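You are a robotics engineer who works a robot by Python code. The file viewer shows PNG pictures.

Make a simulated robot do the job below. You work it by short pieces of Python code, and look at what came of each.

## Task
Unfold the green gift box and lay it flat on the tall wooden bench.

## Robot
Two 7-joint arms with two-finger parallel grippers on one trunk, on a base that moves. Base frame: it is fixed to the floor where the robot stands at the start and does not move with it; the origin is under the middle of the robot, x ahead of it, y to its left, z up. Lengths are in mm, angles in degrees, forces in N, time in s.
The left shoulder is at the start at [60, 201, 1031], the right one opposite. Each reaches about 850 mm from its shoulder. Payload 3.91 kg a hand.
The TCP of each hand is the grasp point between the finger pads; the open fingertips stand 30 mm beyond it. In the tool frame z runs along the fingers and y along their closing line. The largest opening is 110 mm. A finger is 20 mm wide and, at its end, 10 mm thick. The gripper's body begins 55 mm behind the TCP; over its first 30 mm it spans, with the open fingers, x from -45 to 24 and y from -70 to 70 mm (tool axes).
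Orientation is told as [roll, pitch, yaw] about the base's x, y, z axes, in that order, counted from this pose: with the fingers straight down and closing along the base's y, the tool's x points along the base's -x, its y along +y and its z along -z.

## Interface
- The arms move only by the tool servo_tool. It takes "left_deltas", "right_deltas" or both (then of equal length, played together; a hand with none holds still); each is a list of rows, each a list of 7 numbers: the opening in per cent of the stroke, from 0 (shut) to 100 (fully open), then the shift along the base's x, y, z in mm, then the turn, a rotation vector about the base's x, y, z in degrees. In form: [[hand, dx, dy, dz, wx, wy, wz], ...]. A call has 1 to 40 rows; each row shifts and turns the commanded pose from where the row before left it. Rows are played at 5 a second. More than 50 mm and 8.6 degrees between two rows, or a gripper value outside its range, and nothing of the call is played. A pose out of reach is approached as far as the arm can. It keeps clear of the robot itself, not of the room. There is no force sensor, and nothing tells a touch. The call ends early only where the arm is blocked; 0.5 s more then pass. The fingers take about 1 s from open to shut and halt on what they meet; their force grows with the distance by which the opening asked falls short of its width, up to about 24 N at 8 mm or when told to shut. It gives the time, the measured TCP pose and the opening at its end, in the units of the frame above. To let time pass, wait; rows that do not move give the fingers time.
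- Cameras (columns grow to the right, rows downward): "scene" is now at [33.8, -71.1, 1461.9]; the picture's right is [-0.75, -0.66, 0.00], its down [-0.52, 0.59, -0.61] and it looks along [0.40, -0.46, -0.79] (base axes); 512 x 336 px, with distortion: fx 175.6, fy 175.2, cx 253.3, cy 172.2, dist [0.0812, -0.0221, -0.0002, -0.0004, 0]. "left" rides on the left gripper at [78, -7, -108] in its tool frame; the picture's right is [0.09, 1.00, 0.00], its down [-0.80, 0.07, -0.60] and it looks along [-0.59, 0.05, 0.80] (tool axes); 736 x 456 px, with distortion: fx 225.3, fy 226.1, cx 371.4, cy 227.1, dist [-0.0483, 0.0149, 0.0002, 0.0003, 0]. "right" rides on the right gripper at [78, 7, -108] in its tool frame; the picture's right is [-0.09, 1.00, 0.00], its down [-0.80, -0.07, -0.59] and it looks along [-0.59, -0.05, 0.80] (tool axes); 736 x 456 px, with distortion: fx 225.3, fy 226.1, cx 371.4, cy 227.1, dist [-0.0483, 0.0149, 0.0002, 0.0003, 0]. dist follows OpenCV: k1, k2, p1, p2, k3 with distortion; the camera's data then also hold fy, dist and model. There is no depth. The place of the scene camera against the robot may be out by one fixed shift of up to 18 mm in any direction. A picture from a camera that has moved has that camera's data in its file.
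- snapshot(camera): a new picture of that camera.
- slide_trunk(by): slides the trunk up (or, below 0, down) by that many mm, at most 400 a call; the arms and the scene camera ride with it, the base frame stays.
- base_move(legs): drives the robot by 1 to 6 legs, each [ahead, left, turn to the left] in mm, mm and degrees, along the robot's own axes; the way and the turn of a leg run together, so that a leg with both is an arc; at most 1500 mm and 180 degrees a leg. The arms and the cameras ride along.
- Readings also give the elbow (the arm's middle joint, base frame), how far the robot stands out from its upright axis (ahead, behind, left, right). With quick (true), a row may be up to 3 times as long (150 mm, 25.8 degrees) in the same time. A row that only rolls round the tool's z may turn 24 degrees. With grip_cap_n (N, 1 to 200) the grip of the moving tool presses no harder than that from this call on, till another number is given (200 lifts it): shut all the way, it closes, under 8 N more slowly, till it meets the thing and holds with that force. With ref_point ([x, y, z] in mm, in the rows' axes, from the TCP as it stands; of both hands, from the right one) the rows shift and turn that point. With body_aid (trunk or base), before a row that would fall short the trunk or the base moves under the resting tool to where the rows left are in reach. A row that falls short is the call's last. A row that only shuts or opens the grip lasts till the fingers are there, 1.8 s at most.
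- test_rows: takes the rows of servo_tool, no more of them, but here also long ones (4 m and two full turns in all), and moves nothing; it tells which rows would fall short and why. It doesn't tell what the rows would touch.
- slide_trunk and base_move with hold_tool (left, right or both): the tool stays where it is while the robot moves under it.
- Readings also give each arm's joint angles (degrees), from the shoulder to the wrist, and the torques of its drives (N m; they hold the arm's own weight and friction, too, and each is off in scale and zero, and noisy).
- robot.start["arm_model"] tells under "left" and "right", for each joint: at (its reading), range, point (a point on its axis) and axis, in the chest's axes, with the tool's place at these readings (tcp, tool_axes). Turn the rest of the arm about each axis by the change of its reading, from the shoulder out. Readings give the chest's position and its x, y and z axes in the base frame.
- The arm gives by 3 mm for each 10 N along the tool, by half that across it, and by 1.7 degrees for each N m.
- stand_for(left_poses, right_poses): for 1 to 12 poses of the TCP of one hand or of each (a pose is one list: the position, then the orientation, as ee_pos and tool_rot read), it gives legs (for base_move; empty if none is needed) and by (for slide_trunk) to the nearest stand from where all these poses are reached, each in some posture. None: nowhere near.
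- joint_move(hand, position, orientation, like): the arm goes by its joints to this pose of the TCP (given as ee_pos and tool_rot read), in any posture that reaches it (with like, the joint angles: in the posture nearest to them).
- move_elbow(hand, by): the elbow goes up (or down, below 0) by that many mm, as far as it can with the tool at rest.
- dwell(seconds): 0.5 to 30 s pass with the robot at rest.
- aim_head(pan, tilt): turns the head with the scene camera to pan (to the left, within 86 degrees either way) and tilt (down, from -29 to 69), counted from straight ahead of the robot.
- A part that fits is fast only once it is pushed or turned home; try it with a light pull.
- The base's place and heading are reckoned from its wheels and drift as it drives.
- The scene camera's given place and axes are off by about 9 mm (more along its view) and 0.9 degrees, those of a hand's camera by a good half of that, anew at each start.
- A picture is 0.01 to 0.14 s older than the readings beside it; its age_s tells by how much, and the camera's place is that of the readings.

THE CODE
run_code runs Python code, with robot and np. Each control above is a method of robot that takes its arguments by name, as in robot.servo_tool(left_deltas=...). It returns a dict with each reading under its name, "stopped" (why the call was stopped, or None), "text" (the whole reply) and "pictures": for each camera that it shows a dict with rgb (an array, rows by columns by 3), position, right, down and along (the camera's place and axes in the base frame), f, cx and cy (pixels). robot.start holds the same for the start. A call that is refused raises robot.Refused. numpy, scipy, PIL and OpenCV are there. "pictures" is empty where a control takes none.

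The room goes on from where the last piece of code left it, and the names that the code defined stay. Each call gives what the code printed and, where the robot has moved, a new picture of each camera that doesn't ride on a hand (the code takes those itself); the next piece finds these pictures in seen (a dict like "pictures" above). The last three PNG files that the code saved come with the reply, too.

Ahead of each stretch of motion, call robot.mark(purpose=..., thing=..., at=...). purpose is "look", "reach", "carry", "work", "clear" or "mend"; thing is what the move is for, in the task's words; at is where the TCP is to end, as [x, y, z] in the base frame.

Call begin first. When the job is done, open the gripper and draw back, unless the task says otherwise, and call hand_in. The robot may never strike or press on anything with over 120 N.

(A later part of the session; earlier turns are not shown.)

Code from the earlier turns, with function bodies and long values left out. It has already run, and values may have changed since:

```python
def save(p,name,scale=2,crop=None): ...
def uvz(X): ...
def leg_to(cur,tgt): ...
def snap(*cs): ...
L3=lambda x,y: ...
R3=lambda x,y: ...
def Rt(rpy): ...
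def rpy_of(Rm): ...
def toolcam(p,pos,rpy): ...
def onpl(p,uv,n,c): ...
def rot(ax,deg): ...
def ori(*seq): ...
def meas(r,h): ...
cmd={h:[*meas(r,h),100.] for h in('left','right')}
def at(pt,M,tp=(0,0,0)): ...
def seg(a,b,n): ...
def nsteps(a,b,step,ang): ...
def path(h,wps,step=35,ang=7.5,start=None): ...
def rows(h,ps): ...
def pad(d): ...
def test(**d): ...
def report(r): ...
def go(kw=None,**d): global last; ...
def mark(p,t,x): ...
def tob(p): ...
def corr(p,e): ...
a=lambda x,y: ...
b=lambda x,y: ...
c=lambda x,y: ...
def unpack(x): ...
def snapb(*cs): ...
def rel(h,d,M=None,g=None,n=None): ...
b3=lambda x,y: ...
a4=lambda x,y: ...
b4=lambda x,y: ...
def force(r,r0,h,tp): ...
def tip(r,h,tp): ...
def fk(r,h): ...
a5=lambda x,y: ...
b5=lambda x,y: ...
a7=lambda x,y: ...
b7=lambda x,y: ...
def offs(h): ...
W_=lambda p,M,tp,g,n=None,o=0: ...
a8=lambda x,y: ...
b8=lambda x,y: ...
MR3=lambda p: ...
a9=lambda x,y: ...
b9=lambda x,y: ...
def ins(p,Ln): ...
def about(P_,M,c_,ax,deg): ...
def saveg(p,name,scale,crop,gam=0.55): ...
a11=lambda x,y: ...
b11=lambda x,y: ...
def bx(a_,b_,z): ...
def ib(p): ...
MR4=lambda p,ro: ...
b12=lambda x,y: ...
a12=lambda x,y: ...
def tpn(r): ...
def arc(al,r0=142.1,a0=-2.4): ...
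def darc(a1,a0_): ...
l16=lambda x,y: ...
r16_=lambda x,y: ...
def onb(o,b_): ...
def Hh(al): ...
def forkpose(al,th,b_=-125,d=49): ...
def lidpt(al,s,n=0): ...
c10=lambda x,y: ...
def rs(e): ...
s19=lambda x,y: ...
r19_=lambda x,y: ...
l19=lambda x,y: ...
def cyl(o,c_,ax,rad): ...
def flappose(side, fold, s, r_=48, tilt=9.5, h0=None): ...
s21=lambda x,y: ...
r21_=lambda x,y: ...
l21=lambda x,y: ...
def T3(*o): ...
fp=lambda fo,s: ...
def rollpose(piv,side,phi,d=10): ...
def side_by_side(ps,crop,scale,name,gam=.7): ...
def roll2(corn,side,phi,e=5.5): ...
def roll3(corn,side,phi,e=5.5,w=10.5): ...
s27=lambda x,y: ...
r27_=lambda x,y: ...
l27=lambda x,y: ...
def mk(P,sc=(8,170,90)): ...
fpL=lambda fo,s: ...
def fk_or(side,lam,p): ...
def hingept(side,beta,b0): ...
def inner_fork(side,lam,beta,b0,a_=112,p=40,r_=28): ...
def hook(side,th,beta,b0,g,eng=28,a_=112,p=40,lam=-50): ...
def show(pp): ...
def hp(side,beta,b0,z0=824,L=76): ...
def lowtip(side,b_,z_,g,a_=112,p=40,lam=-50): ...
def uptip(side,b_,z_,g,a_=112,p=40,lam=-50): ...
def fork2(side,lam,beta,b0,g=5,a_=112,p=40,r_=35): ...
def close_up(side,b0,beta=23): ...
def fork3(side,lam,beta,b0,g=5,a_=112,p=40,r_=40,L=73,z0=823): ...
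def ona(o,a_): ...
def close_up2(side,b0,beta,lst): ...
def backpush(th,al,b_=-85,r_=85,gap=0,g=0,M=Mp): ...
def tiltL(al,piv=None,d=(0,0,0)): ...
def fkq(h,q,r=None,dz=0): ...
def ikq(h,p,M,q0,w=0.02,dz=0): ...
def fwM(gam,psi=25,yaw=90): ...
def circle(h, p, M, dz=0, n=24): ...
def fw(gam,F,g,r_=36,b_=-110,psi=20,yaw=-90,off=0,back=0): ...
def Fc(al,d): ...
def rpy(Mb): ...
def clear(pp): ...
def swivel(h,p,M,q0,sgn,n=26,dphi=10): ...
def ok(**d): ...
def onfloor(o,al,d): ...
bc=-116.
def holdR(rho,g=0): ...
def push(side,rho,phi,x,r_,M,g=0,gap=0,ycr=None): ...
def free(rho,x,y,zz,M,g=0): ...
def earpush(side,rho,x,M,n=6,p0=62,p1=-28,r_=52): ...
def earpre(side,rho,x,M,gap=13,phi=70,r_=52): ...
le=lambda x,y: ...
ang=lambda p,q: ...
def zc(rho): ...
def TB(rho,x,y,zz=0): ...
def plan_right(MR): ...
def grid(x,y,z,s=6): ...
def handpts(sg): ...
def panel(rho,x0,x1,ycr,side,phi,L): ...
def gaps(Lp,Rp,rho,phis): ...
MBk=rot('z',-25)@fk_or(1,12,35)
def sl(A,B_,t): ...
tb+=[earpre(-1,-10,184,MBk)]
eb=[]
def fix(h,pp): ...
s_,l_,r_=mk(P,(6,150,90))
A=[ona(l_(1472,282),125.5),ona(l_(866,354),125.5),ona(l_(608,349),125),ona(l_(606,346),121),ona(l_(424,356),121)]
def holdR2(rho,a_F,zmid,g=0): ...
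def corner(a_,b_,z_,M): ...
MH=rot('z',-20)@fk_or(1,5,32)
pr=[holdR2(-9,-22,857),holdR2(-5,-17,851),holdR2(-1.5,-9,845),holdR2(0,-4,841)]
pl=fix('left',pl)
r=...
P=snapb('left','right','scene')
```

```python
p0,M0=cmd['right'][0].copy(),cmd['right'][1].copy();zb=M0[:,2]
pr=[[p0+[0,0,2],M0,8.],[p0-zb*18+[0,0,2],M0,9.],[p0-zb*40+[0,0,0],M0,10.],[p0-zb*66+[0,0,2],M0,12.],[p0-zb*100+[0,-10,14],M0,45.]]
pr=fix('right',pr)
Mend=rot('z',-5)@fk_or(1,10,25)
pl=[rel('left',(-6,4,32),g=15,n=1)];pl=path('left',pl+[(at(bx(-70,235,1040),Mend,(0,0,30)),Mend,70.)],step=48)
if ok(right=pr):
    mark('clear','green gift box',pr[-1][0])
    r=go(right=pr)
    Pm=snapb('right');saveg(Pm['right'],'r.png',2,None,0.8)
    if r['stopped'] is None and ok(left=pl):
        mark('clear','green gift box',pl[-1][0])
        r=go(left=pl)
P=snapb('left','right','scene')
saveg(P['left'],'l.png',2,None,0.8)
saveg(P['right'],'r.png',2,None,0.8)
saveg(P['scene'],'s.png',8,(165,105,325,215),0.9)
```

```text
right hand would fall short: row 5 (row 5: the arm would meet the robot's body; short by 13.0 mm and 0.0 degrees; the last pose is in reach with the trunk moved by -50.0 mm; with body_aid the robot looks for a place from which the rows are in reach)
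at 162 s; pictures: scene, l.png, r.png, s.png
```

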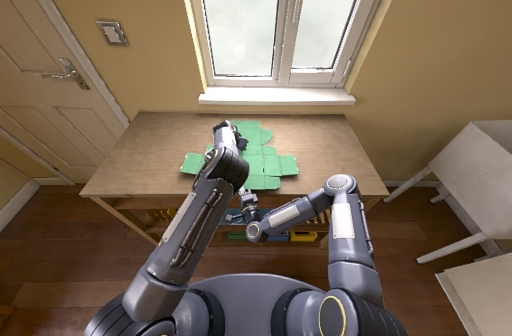

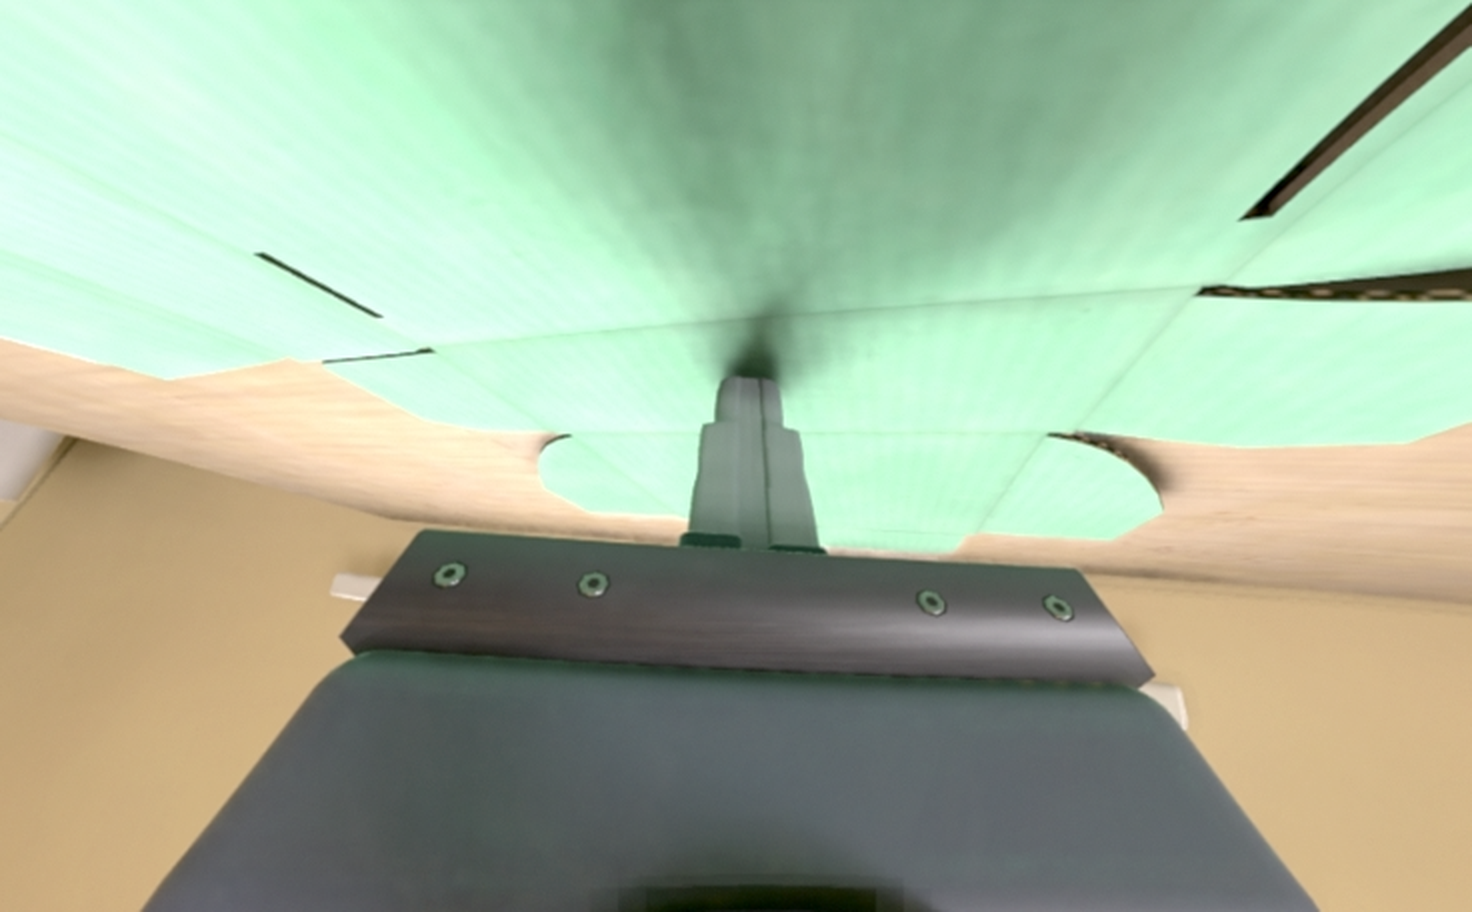

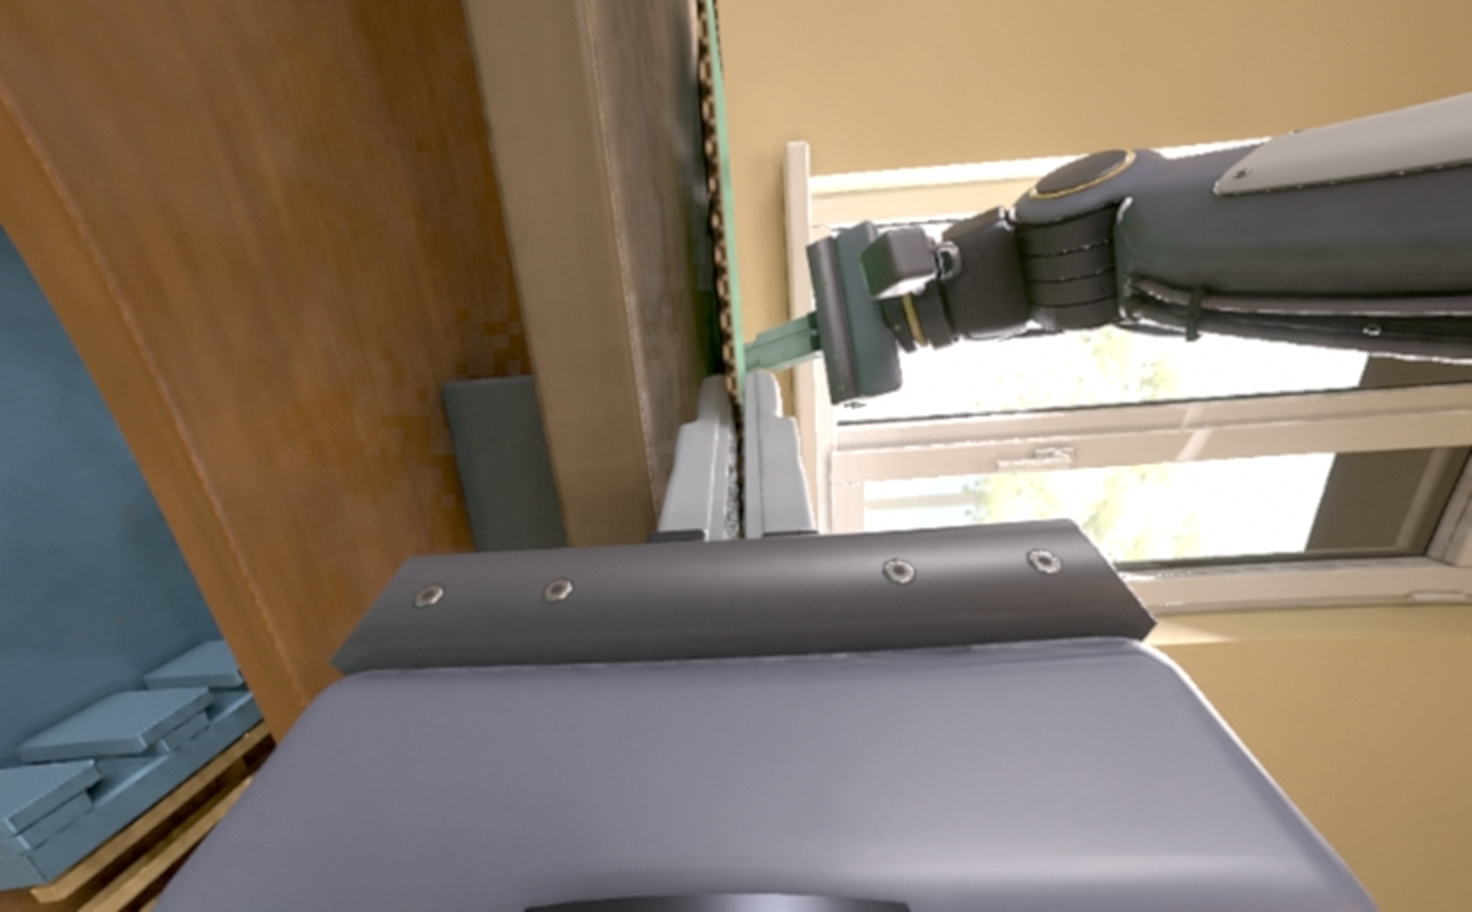

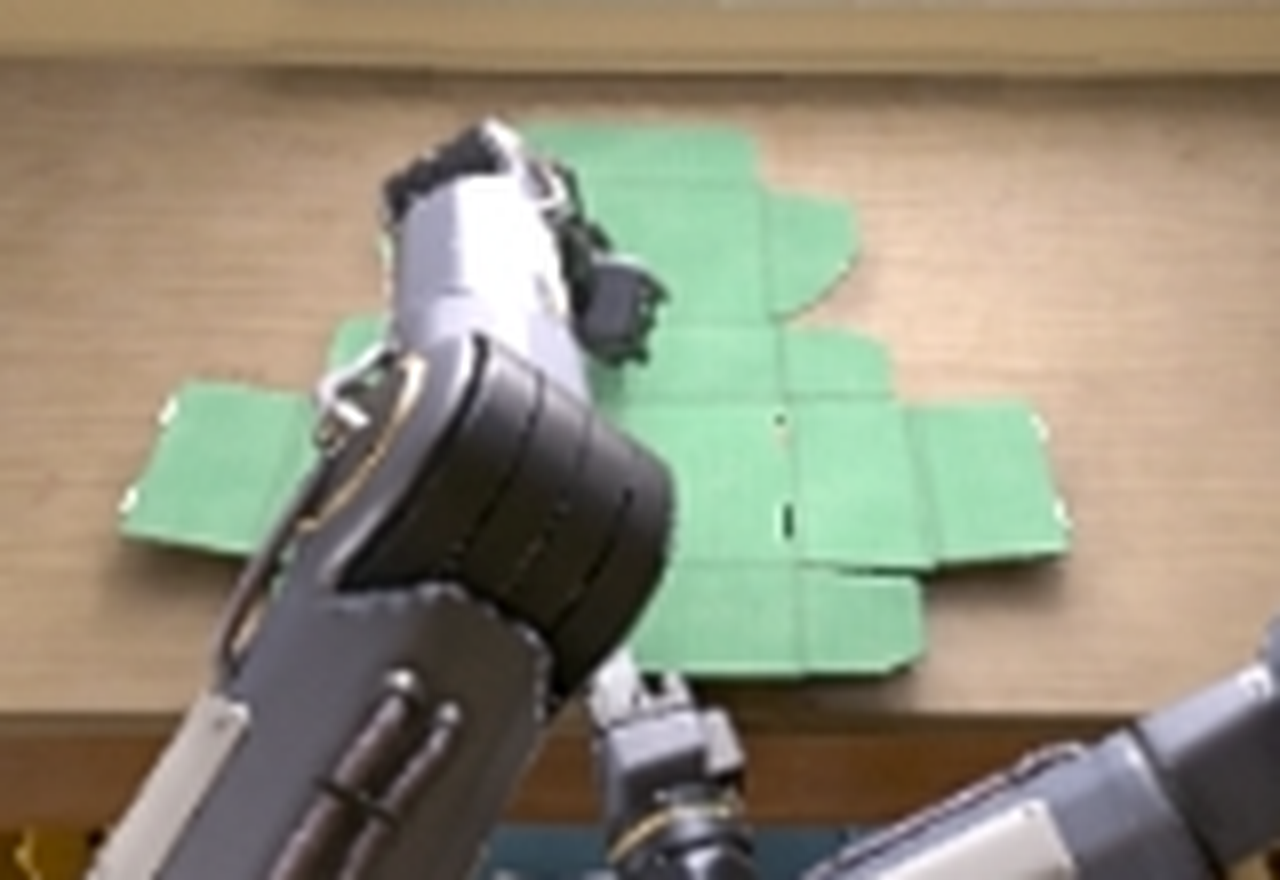

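```python
pr=pr[:4];pr[3][2]=20.
if ok(right=pr):
    mark('clear','green gift box',pr[-1][0])
    r=go(right=pr)
    if r['stopped'] is None and ok(left=pl):
        mark('clear','green gift box',pl[-1][0])
        r=go(left=pl)
P=snapb('left','right','scene')
saveg(P['left'],'l.png',2,None,1.0)
saveg(P['right'],'r.png',2,None,0.8)
saveg(P['scene'],'s.png',8,(165,105,325,215),0.9)
```

```text
every row is in reach
left tcp [736.   58.7 853.4] err [-1.8  1.1  0.6] rot err [ 0.5 -0.2 -0.2] w 0.0 q [-31.4, 81.4, -61.7, 52.7, -109.1, -45.5, 137.1] tau [-6.76, -17.88, -3.54, -4.29, -0.04, 0.07, -0.02]
right tcp [441.3  23.2 844.8] err [-0.5  0.1  1.8] rot err [-0.2  0.2  0.2] w 22.4 q [19.6, 92.8, 31.2, 125.2, -29.2, -97.8, 25.1] tau [-4.81, -11.52, 5.58, 3.27, -1.13, -0.4, 0.1]
t 162.9 stopped None chest z 1032.0
every row is in reach
left tcp [ 487.7  405.8 1066.5] err [-2.1 -1.  -0.3] rot err [ 0.3  0.1 -0.1] w 76.7 q [-33.9, 33.5, -88.2, 87.3, -131.2, -71.1, 116.8] tau [-4.56, -6.36, -2.88, -6.47, 0.25, 0.02, -0.03]
right tcp [442.5  23.5 844.7] err [0.8 0.3 1.7] rot err [-0.2  0.2  0.2] w 22.4 q [19.5, 92.7, 31.5, 125.3, -29.0, -97.7, 25.0] tau [-4.53, -12.05, 5.38, 3.48, -1.16, -0.45, 0.05]
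t 166.1 stopped None chest z 1030.4
at 166 s; pictures: scene, l.png, r.png, s.png
```

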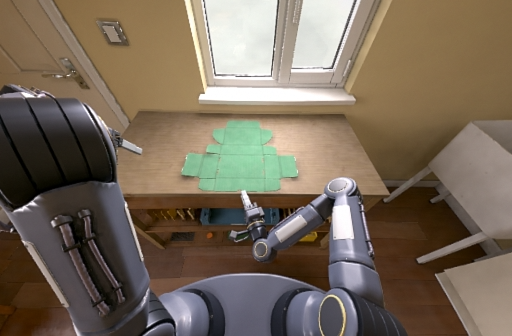

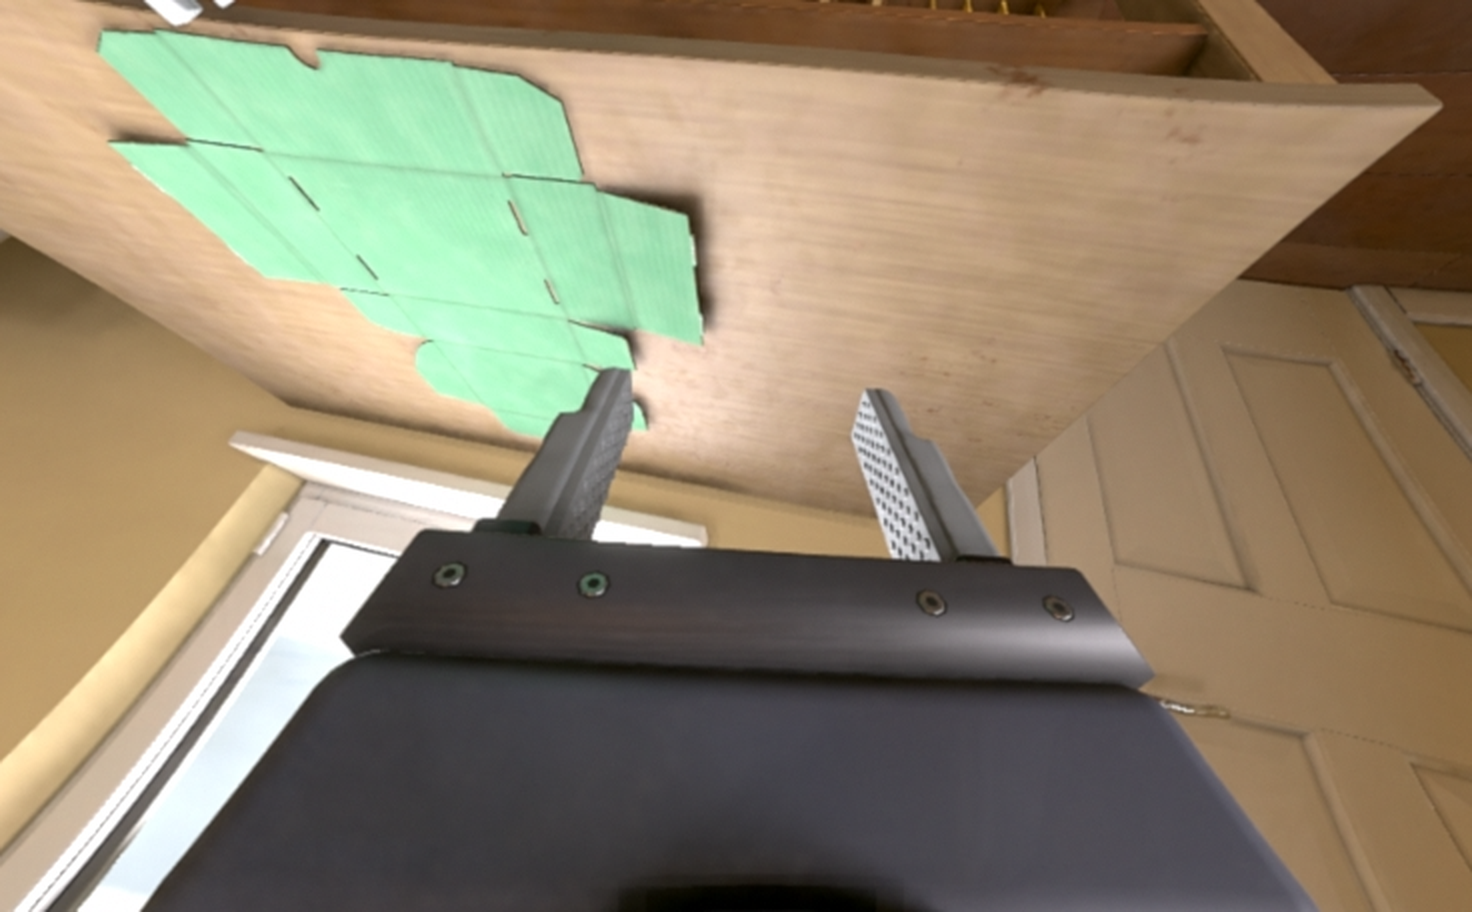

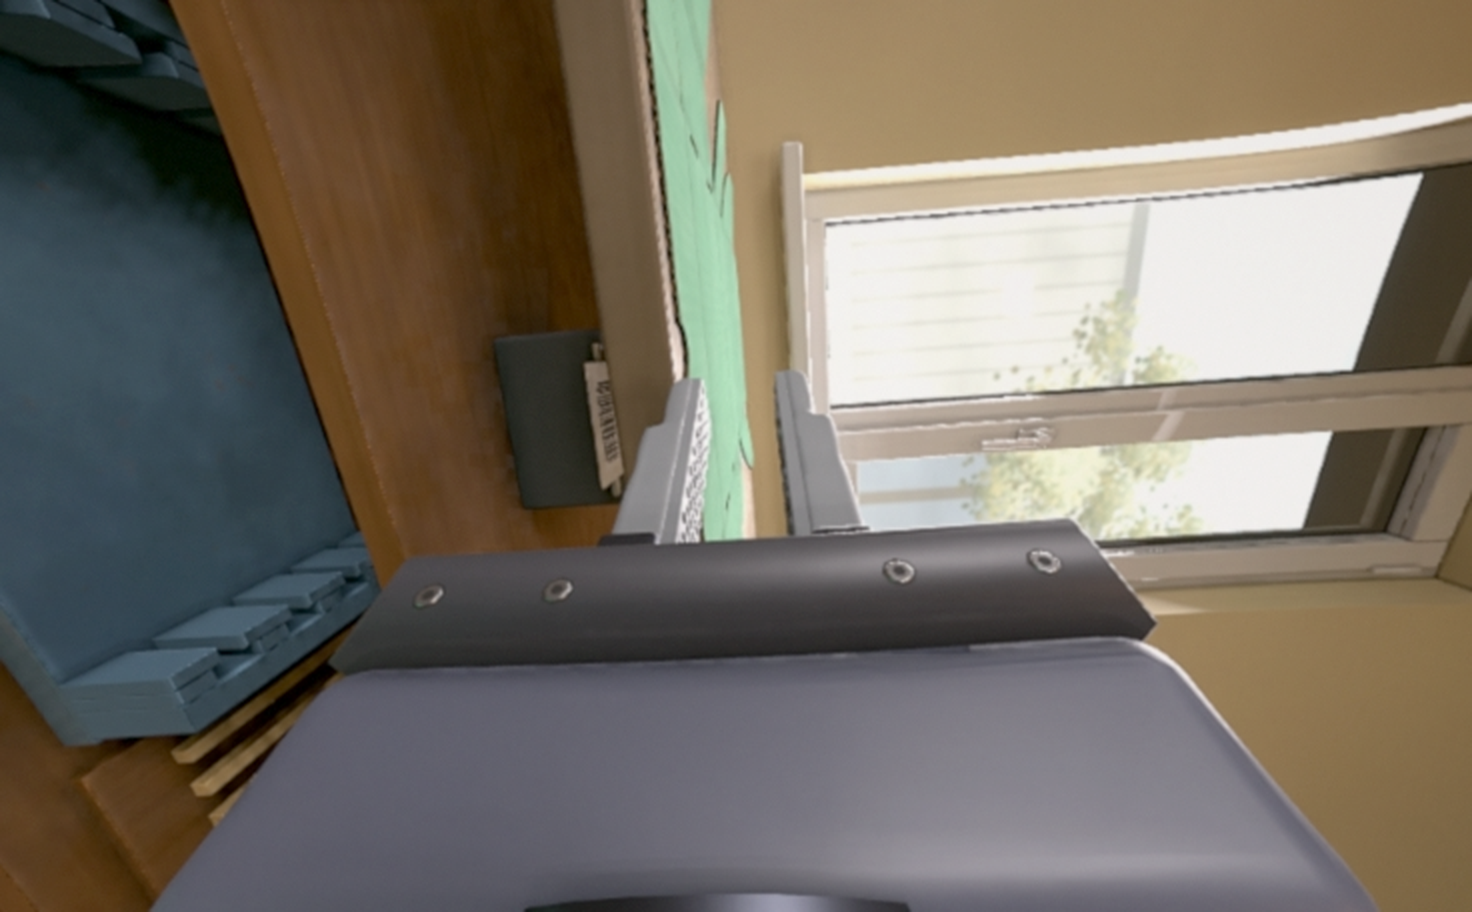

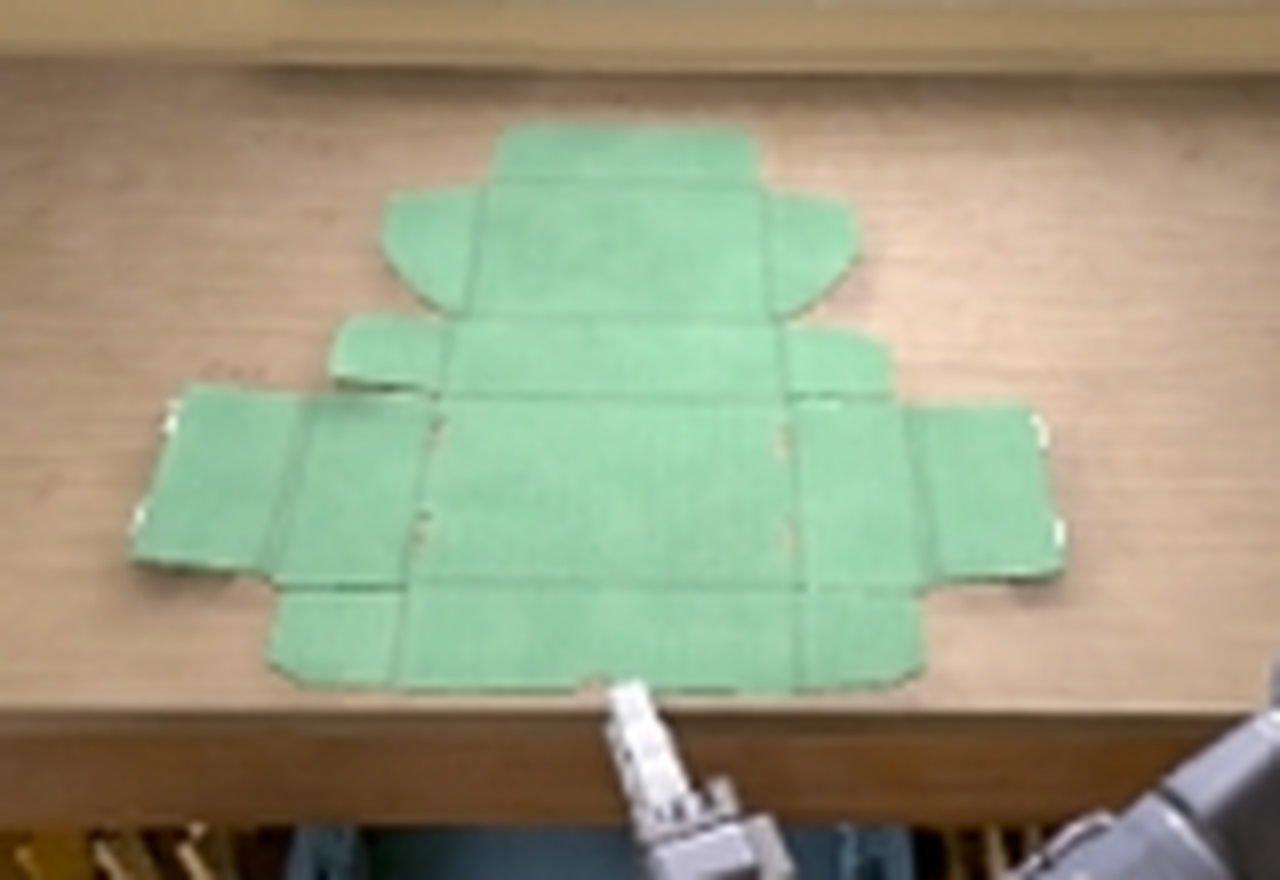

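```python
s_,l_,r_=mk(P,(8,165,105))
pts={'L inner front':(l_(688,214),s_(131,558)),'L inner back':(l_(701,345),s_(188,383)),'L strip front':(l_(597,186),s_(272,581)),'L base front':(l_(508,177),s_(407,583)),
'L back ear near':(l_(627,339),s_(330,373)),'L back ear far':(l_(634,369),s_(343,322)),'L back ear root':(l_(572,322),s_(440,394)),
'R inner front':(l_(109,143),s_(1067,572)),'R inner back':(l_(266,278),s_(1033,402)),'R base front':(l_(263,150),s_(803,589)),
'L front ear':(l_(563,102),s_(270,662)),'R front ear':(l_(98,52),s_(925,665)),'front edge L':(l_(455,63),s_(397,688)),'R back ear root':(l_(389,295),s_(790,398)),'R back ear':(l_(341,290),s_(892,392)),'L flap':(l_(647,430),s_(388,196))}
for k,v in pts.items(): print(k,T3(*v))
print('r cam: L back ear',ona(r_(720,101),158),ona(r_(712,188),146),'flap',ona(r_(729,174),290),'R flap',ona(r_(752,466),290))
save(P['right'],'r.png',6,(300,0,410,280))
save(P['left'],'l.png',4,(30,0,380,240))
```

```text
L inner front (array([ -1. , 147. , 834.3]), [1.0, 1.0])
L inner back (array([134.8, 145. , 834.6]), [0.2, 0.2])
L strip front (array([ -6.6,  72.1, 820.7]), [0.9, 0.9])
L base front (array([ -6.3,  -3.4, 819.4]), [0.5, 0.5])
L back ear near (array([149.4,  62.2, 829.2]), [0.6, 0.6])
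L back ear far (array([194.2,  60.5, 831.3]), [0.0, 0.0])
L back ear root (array([147.1,  -4.5, 816.6]), [1.4, 1.4])
R inner front (array([  -1.6, -379.9,  829.2]), [0.9, 0.9])
R inner back (array([ 133.8, -380. ,  828.3]), [2.4, 2.4])
R base front (array([  -8.7, -229.6,  820.3]), [0.4, 0.4])
L front ear (array([-60.7,  63.6, 819.6]), [1.3, 1.3])
R front ear (array([ -63. , -293.6,  824.1]), [0.2, 0.2])
front edge L (array([-77.2,  -6.6, 818.8]), [1.7, 1.7])
R back ear root (array([ 142.9, -228. ,  819.8]), [1.3, 1.3])
R back ear (array([ 145.4, -293.2,  821.8]), [0.4, 0.4])
L flap (array([324.5,  49.2, 829.8]), [1.4, 1.4])
r cam: L back ear [158.   68.1 833.9] [146.    2.5 822.4] flap [290.   53.8 831.2] R flap [ 290.  -278.7  830.9]
at 166 s; pictures: r.png, l.png
```

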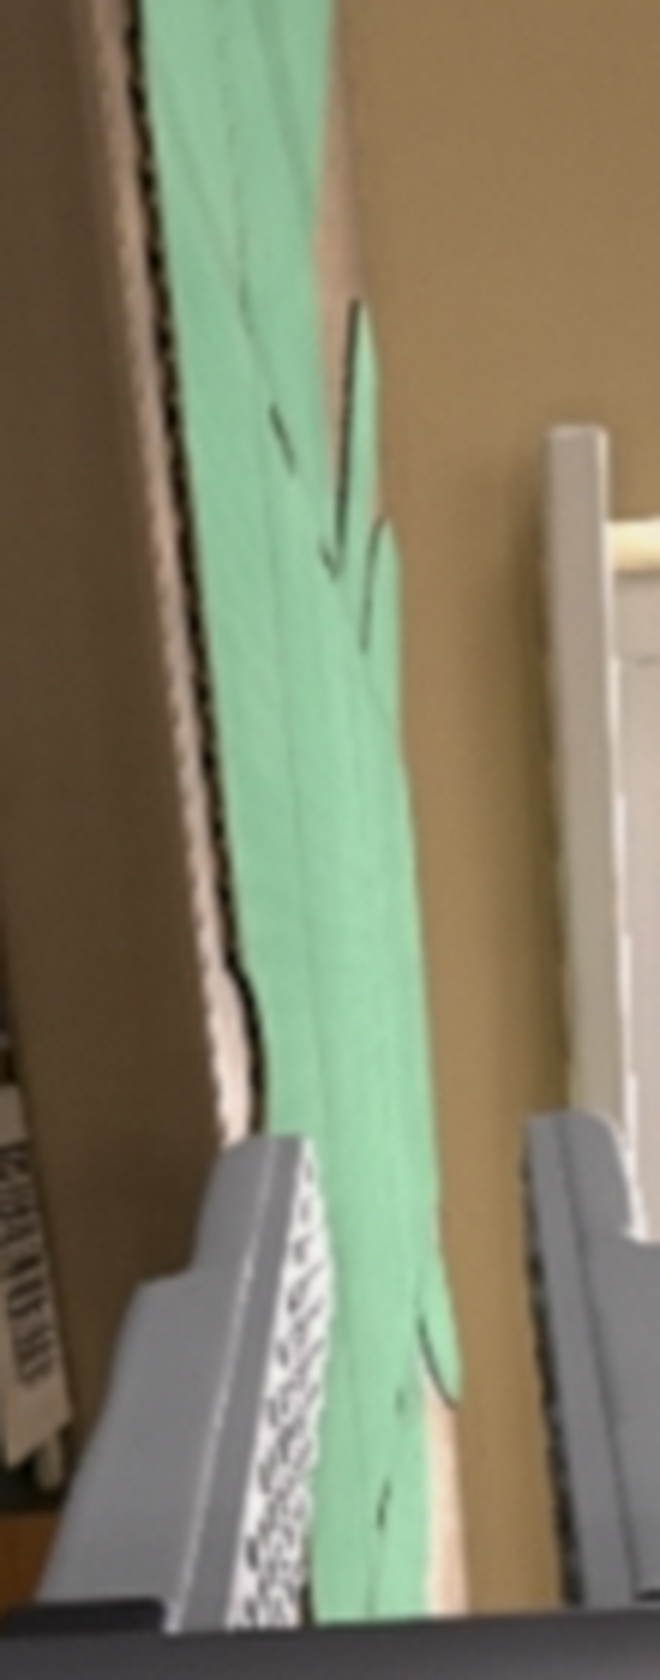

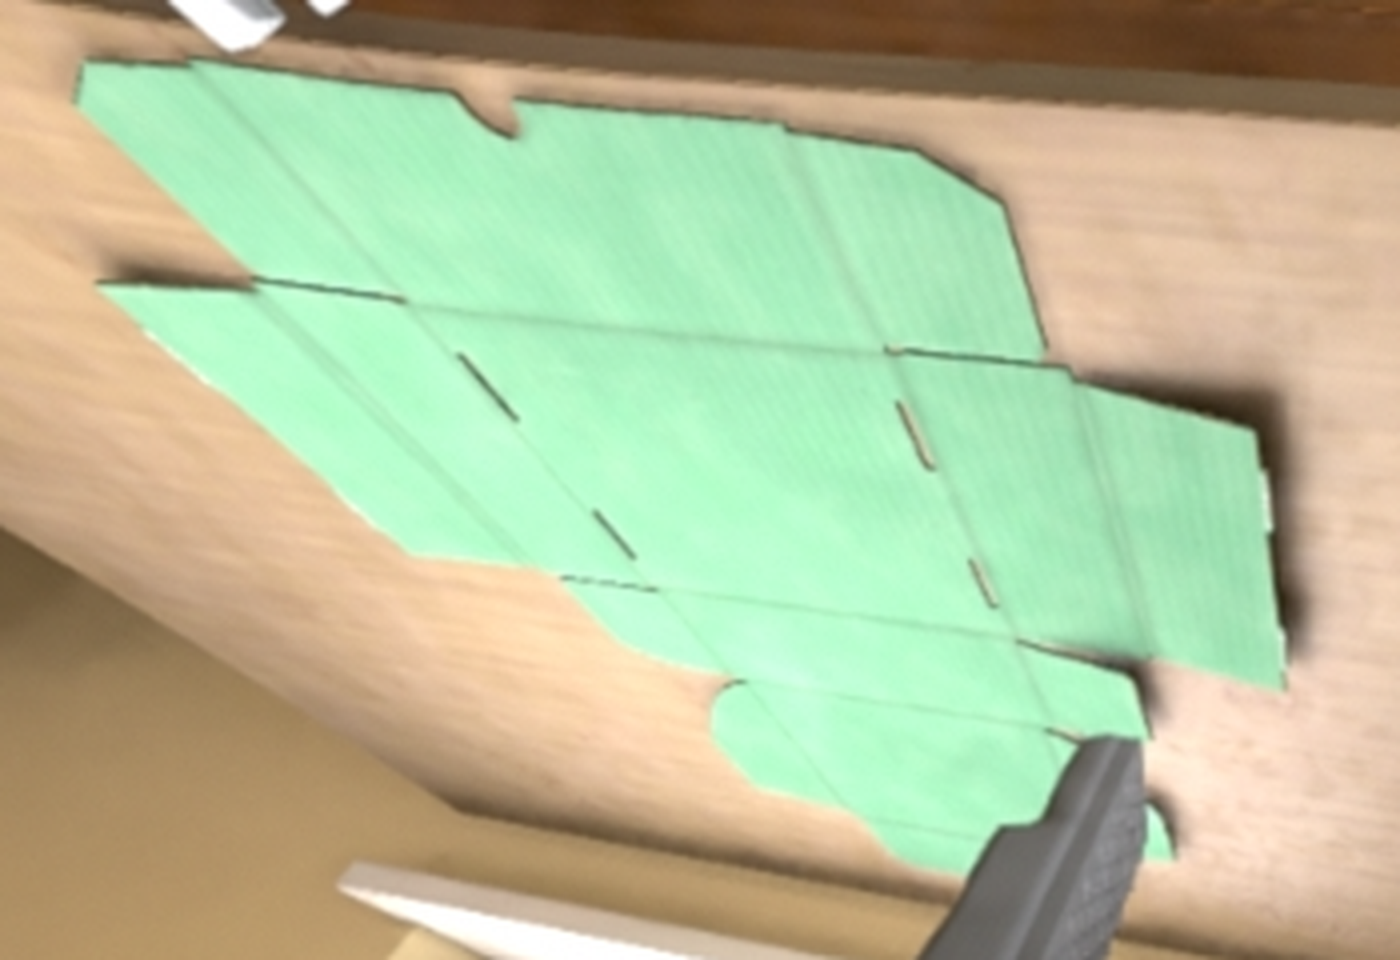

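```python
MP=rot('z',27)@fk_or(1,0,22);gP=72.
def twotip(z_):
    m=min((MP@[xx,0,0])[2] for xx in(-10,10));return [at(bx(150,92,z_-m),MP,(0,0,30)),MP,gP]
pl=path('left',[twotip(862)],step=48)+[twotip(838),twotip(822.5)]
p,M,g=pl[-1];print([ib(p+M@[10,y,30]).tolist() for y in(-44,44)],len(pl))
if ok(left=pl):
    mark('work','left inner wall and back ear of the green gift box (press flat)',pl[-1][0])
    r=go(left=pl)
P=snapb('left','right','scene')
saveg(P['left'],'l.png',2,None,1.0)
save(P['right'],'r.png',6,(300,0,410,280))
```

```text
[[161.7, 48.6, 822.5], [121.8, 127.0, 822.5]] 9
left hand would fall short: row 7 (row 7: joint 7 at its end (1 is at the shoulder); short by 17.0 mm and 2.0 degrees; another posture of the arm reaches the last pose; with body_aid the robot looks for a place from which the rows are in reach)
at 166 s; pictures: scene, l.png, r.png
```

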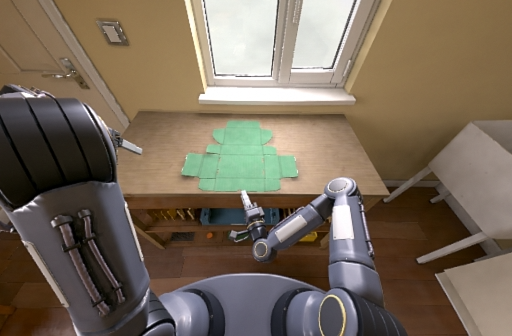

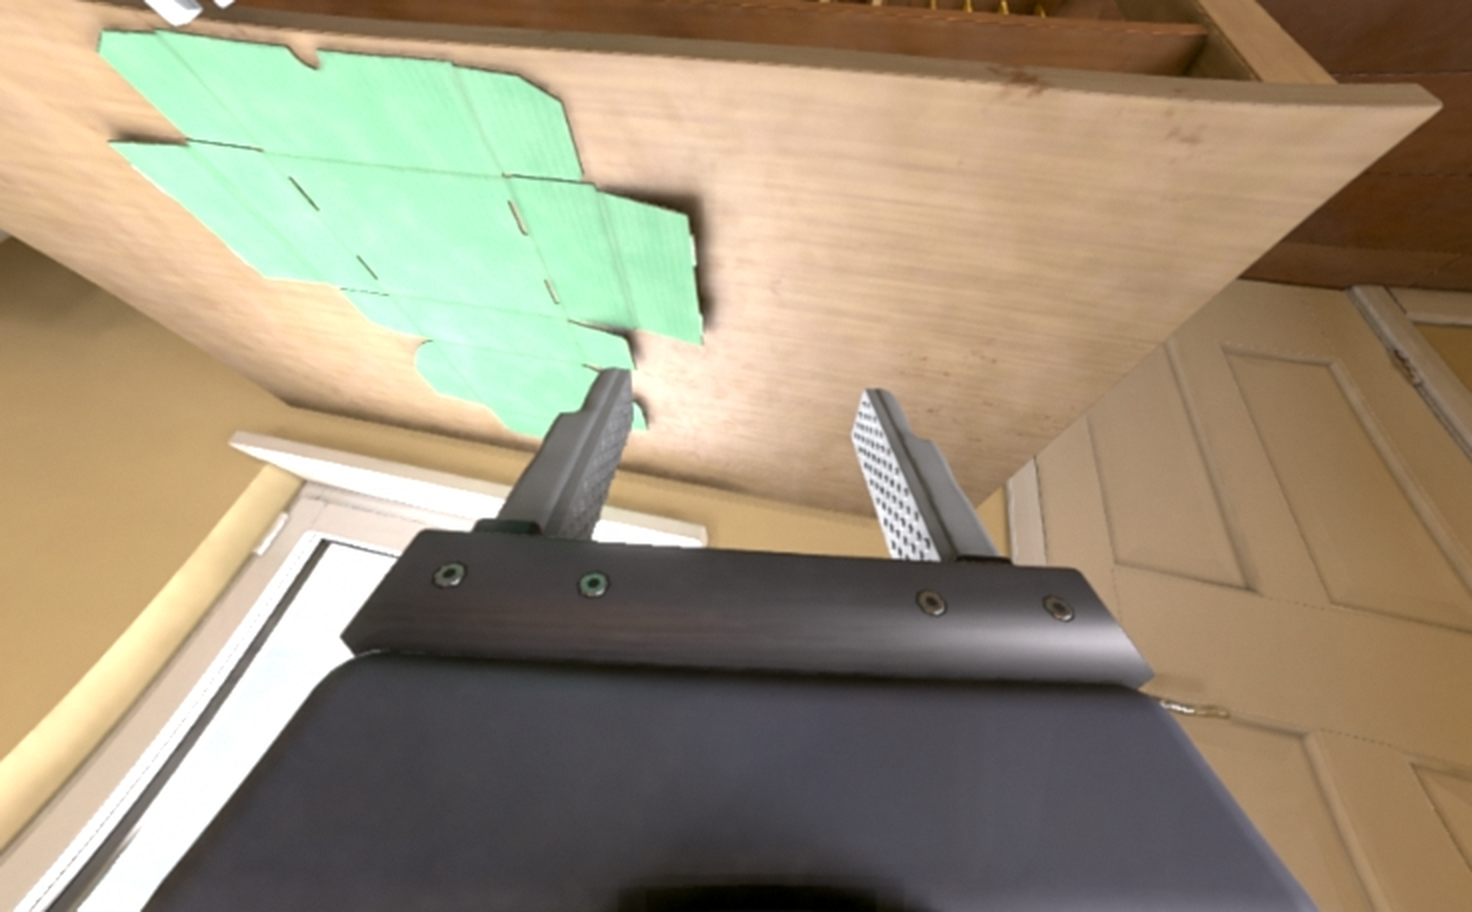

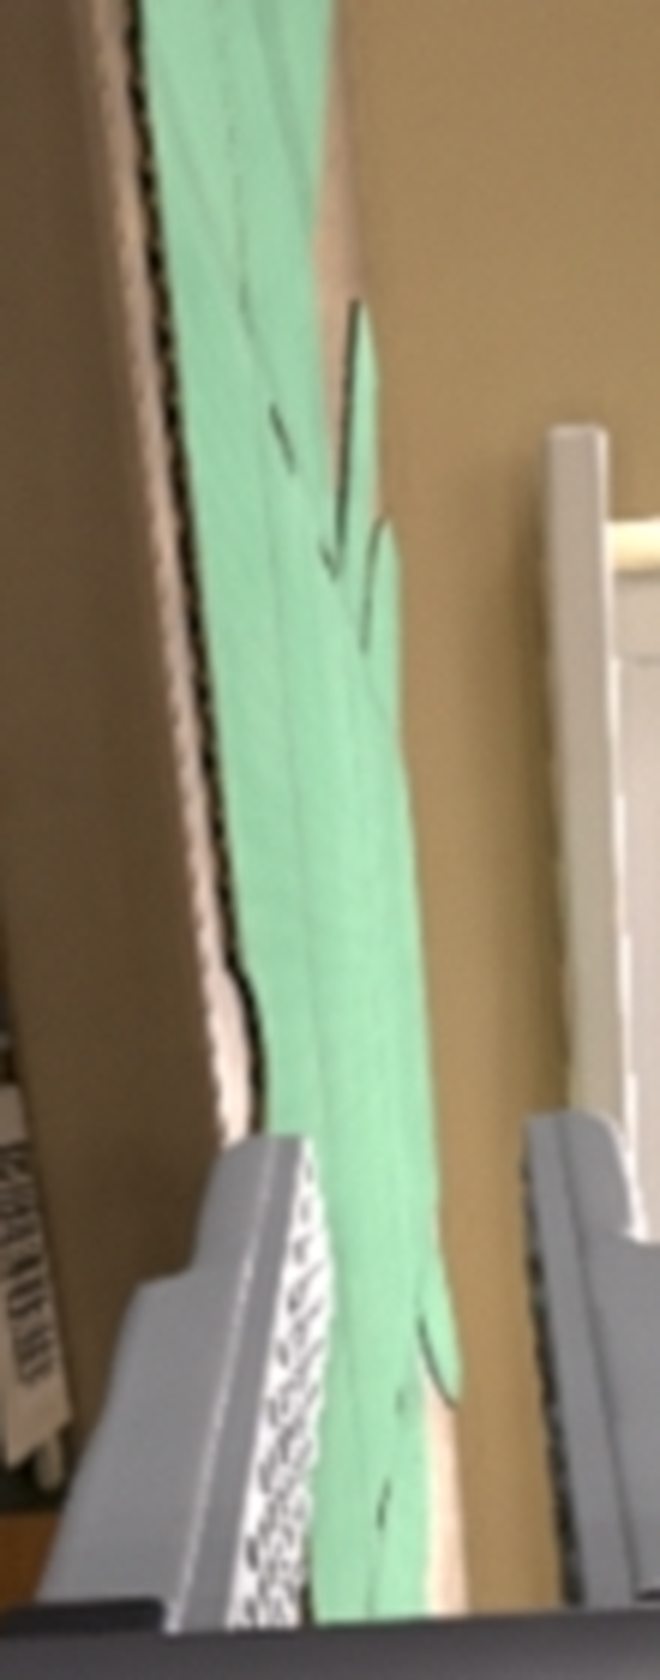

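```python
good=False
for yaw,pit,gP in((17,22,83.),(17,30,83.),(17,15,83.),(14,25,88.)):
    MP=rot('z',yaw)@fk_or(1,0,pit)
    def twotip(z_): return [at(bx(143,90,z_),MP,(10,0,30)),MP,gP]
    pl=path('left',[twotip(862)],step=48)+[twotip(838),twotip(822.5)]
    p,M,g=pl[-1];print(yaw,pit,[ib(p+M@[10,y*(gP*.55+4),30]).tolist() for y in(-1,1)],len(pl))
    good=ok(left=pl)
    if good: break
if good:
    mark('work','left inner wall and back ear of the green gift box (press flat)',pl[-1][0])
    r=go(left=pl)
P=snapb('left','right','scene')
saveg(P['left'],'l.png',2,None,1.0)
save(P['right'],'r.png',6,(300,0,410,280))
```

```text
17 22 [[157.5, 42.5, 822.5], [128.5, 137.5, 822.5]] 9
every row is in reach
left tcp [711.9 256.9 855.6] err [-1.2  1.4  1.5] rot err [ 0.4  0.1 -0.4] w 91.7 q [-24.6, 81.4, -78.0, 55.9, -117.2, -53.7, 167.4] tau [-6.6, -19.12, -5.47, -3.83, -0.18, 0.35, -0.1]
right tcp [442.6  23.  844.7] err [ 0.8 -0.2  1.7] rot err [-0.2  0.2  0.2] w 22.4 q [19.5, 92.7, 31.5, 125.4, -29.0, -97.9, 24.9] tau [-4.52, -11.92, 5.33, 3.44, -1.1, -0.44, 0.05]
t 168.9 stopped None chest z 1029.3
at 169 s; pictures: scene, l.png, r.png
```

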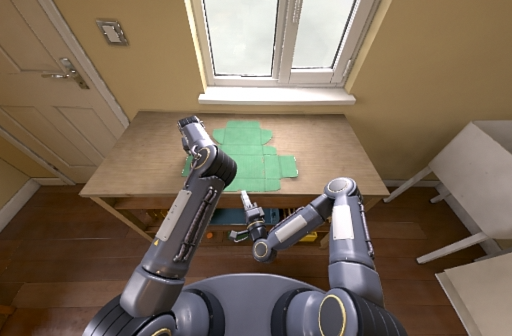

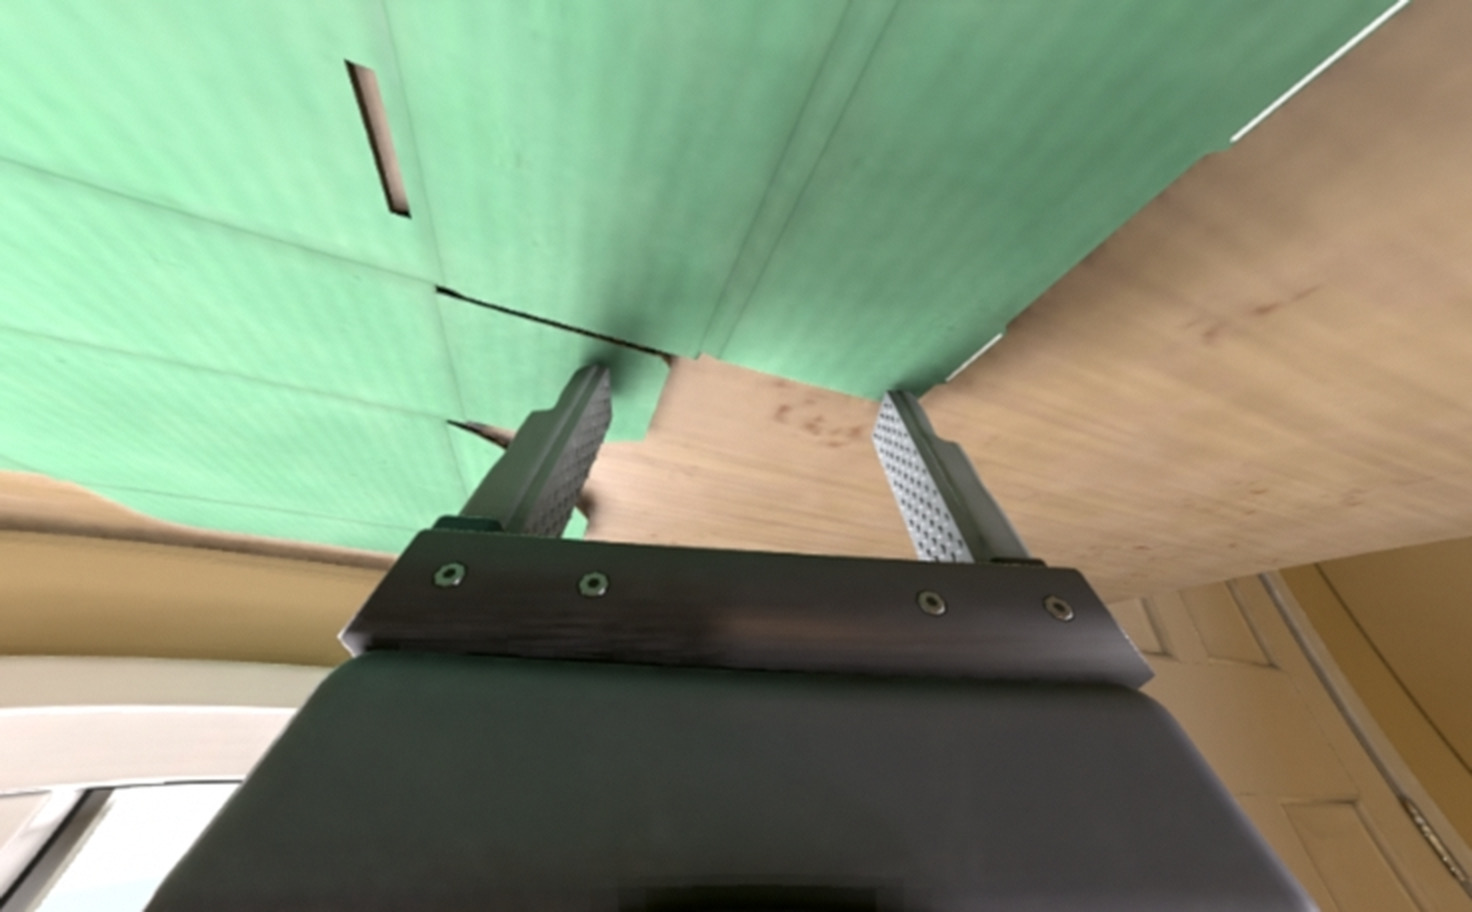

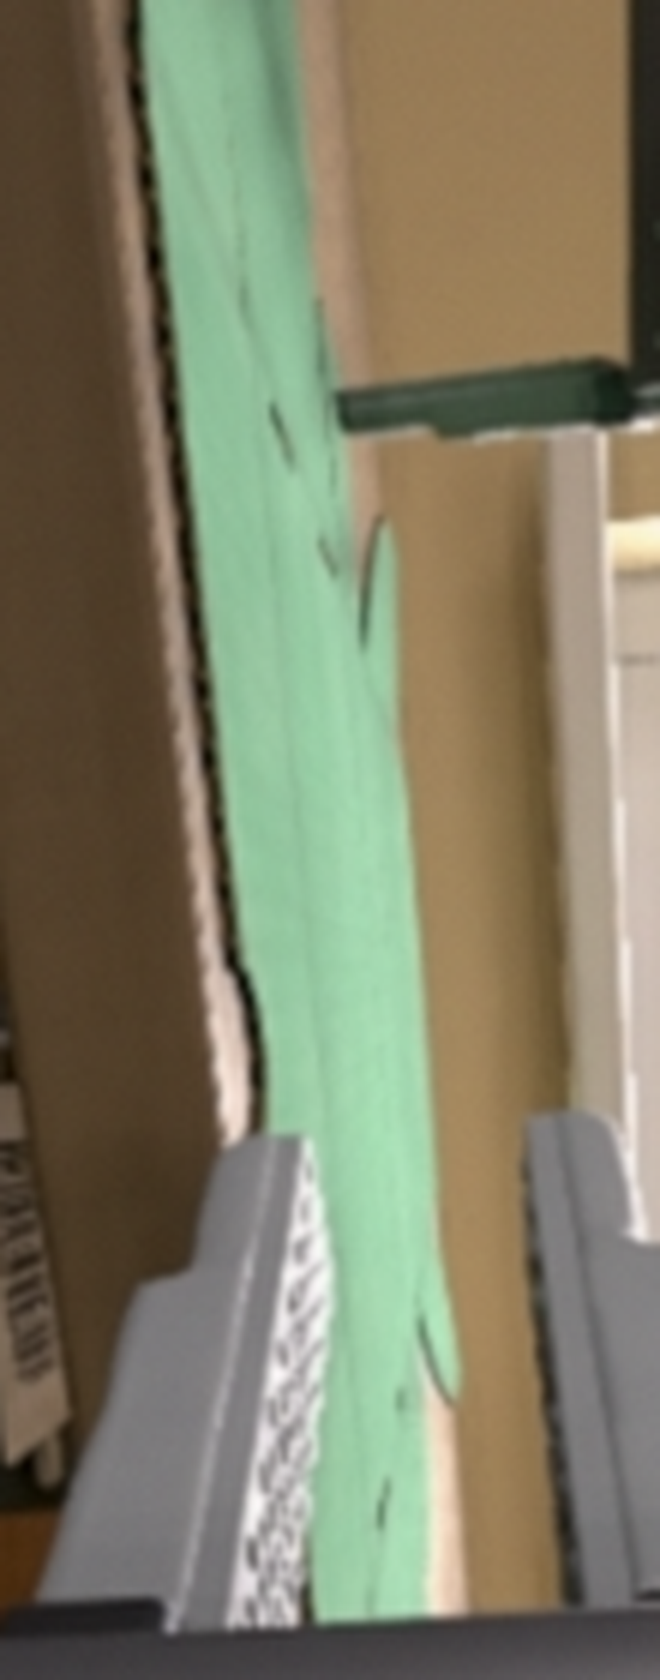

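```python
last=robot.dwell(seconds=2.0)
pl=[twotip(850)];pl+=path('left',[(at(bx(-70,235,1040),Mend,(0,0,30)),Mend,83.)],start=pl[-1],step=48)
if ok(left=pl):
    mark('clear','green gift box',pl[-1][0])
    r=go(left=pl)
P=snapb('left','right','scene')
save(P['right'],'r.png',6,(300,0,410,280))
save(P['left'],'l.png',4,(30,0,380,240))
saveg(P['scene'],'s.png',8,(165,105,325,215),0.9)
```

```text
every row is in reach
left tcp [ 487.   407.1 1067.2] err [-2.7  0.3  0.4] rot err [ 0.3  0.1 -0.2] w 91.7 q [-33.7, 33.8, -88.7, 87.5, -130.7, -71.4, 116.1] tau [-4.76, -6.9, -3.21, -6.03, 0.2, 0.05, 0.0]
right tcp [442.5  23.5 844.7] err [0.8 0.3 1.7] rot err [-0.2  0.2  0.2] w 22.4 q [19.5, 92.7, 31.4, 125.2, -29.0, -97.7, 25.0] tau [-4.37, -11.62, 5.43, 3.61, -1.15, -0.45, 0.04]
t 173.6 stopped None chest z 1031.4
at 174 s; pictures: scene, r.png, l.png, s.png
```

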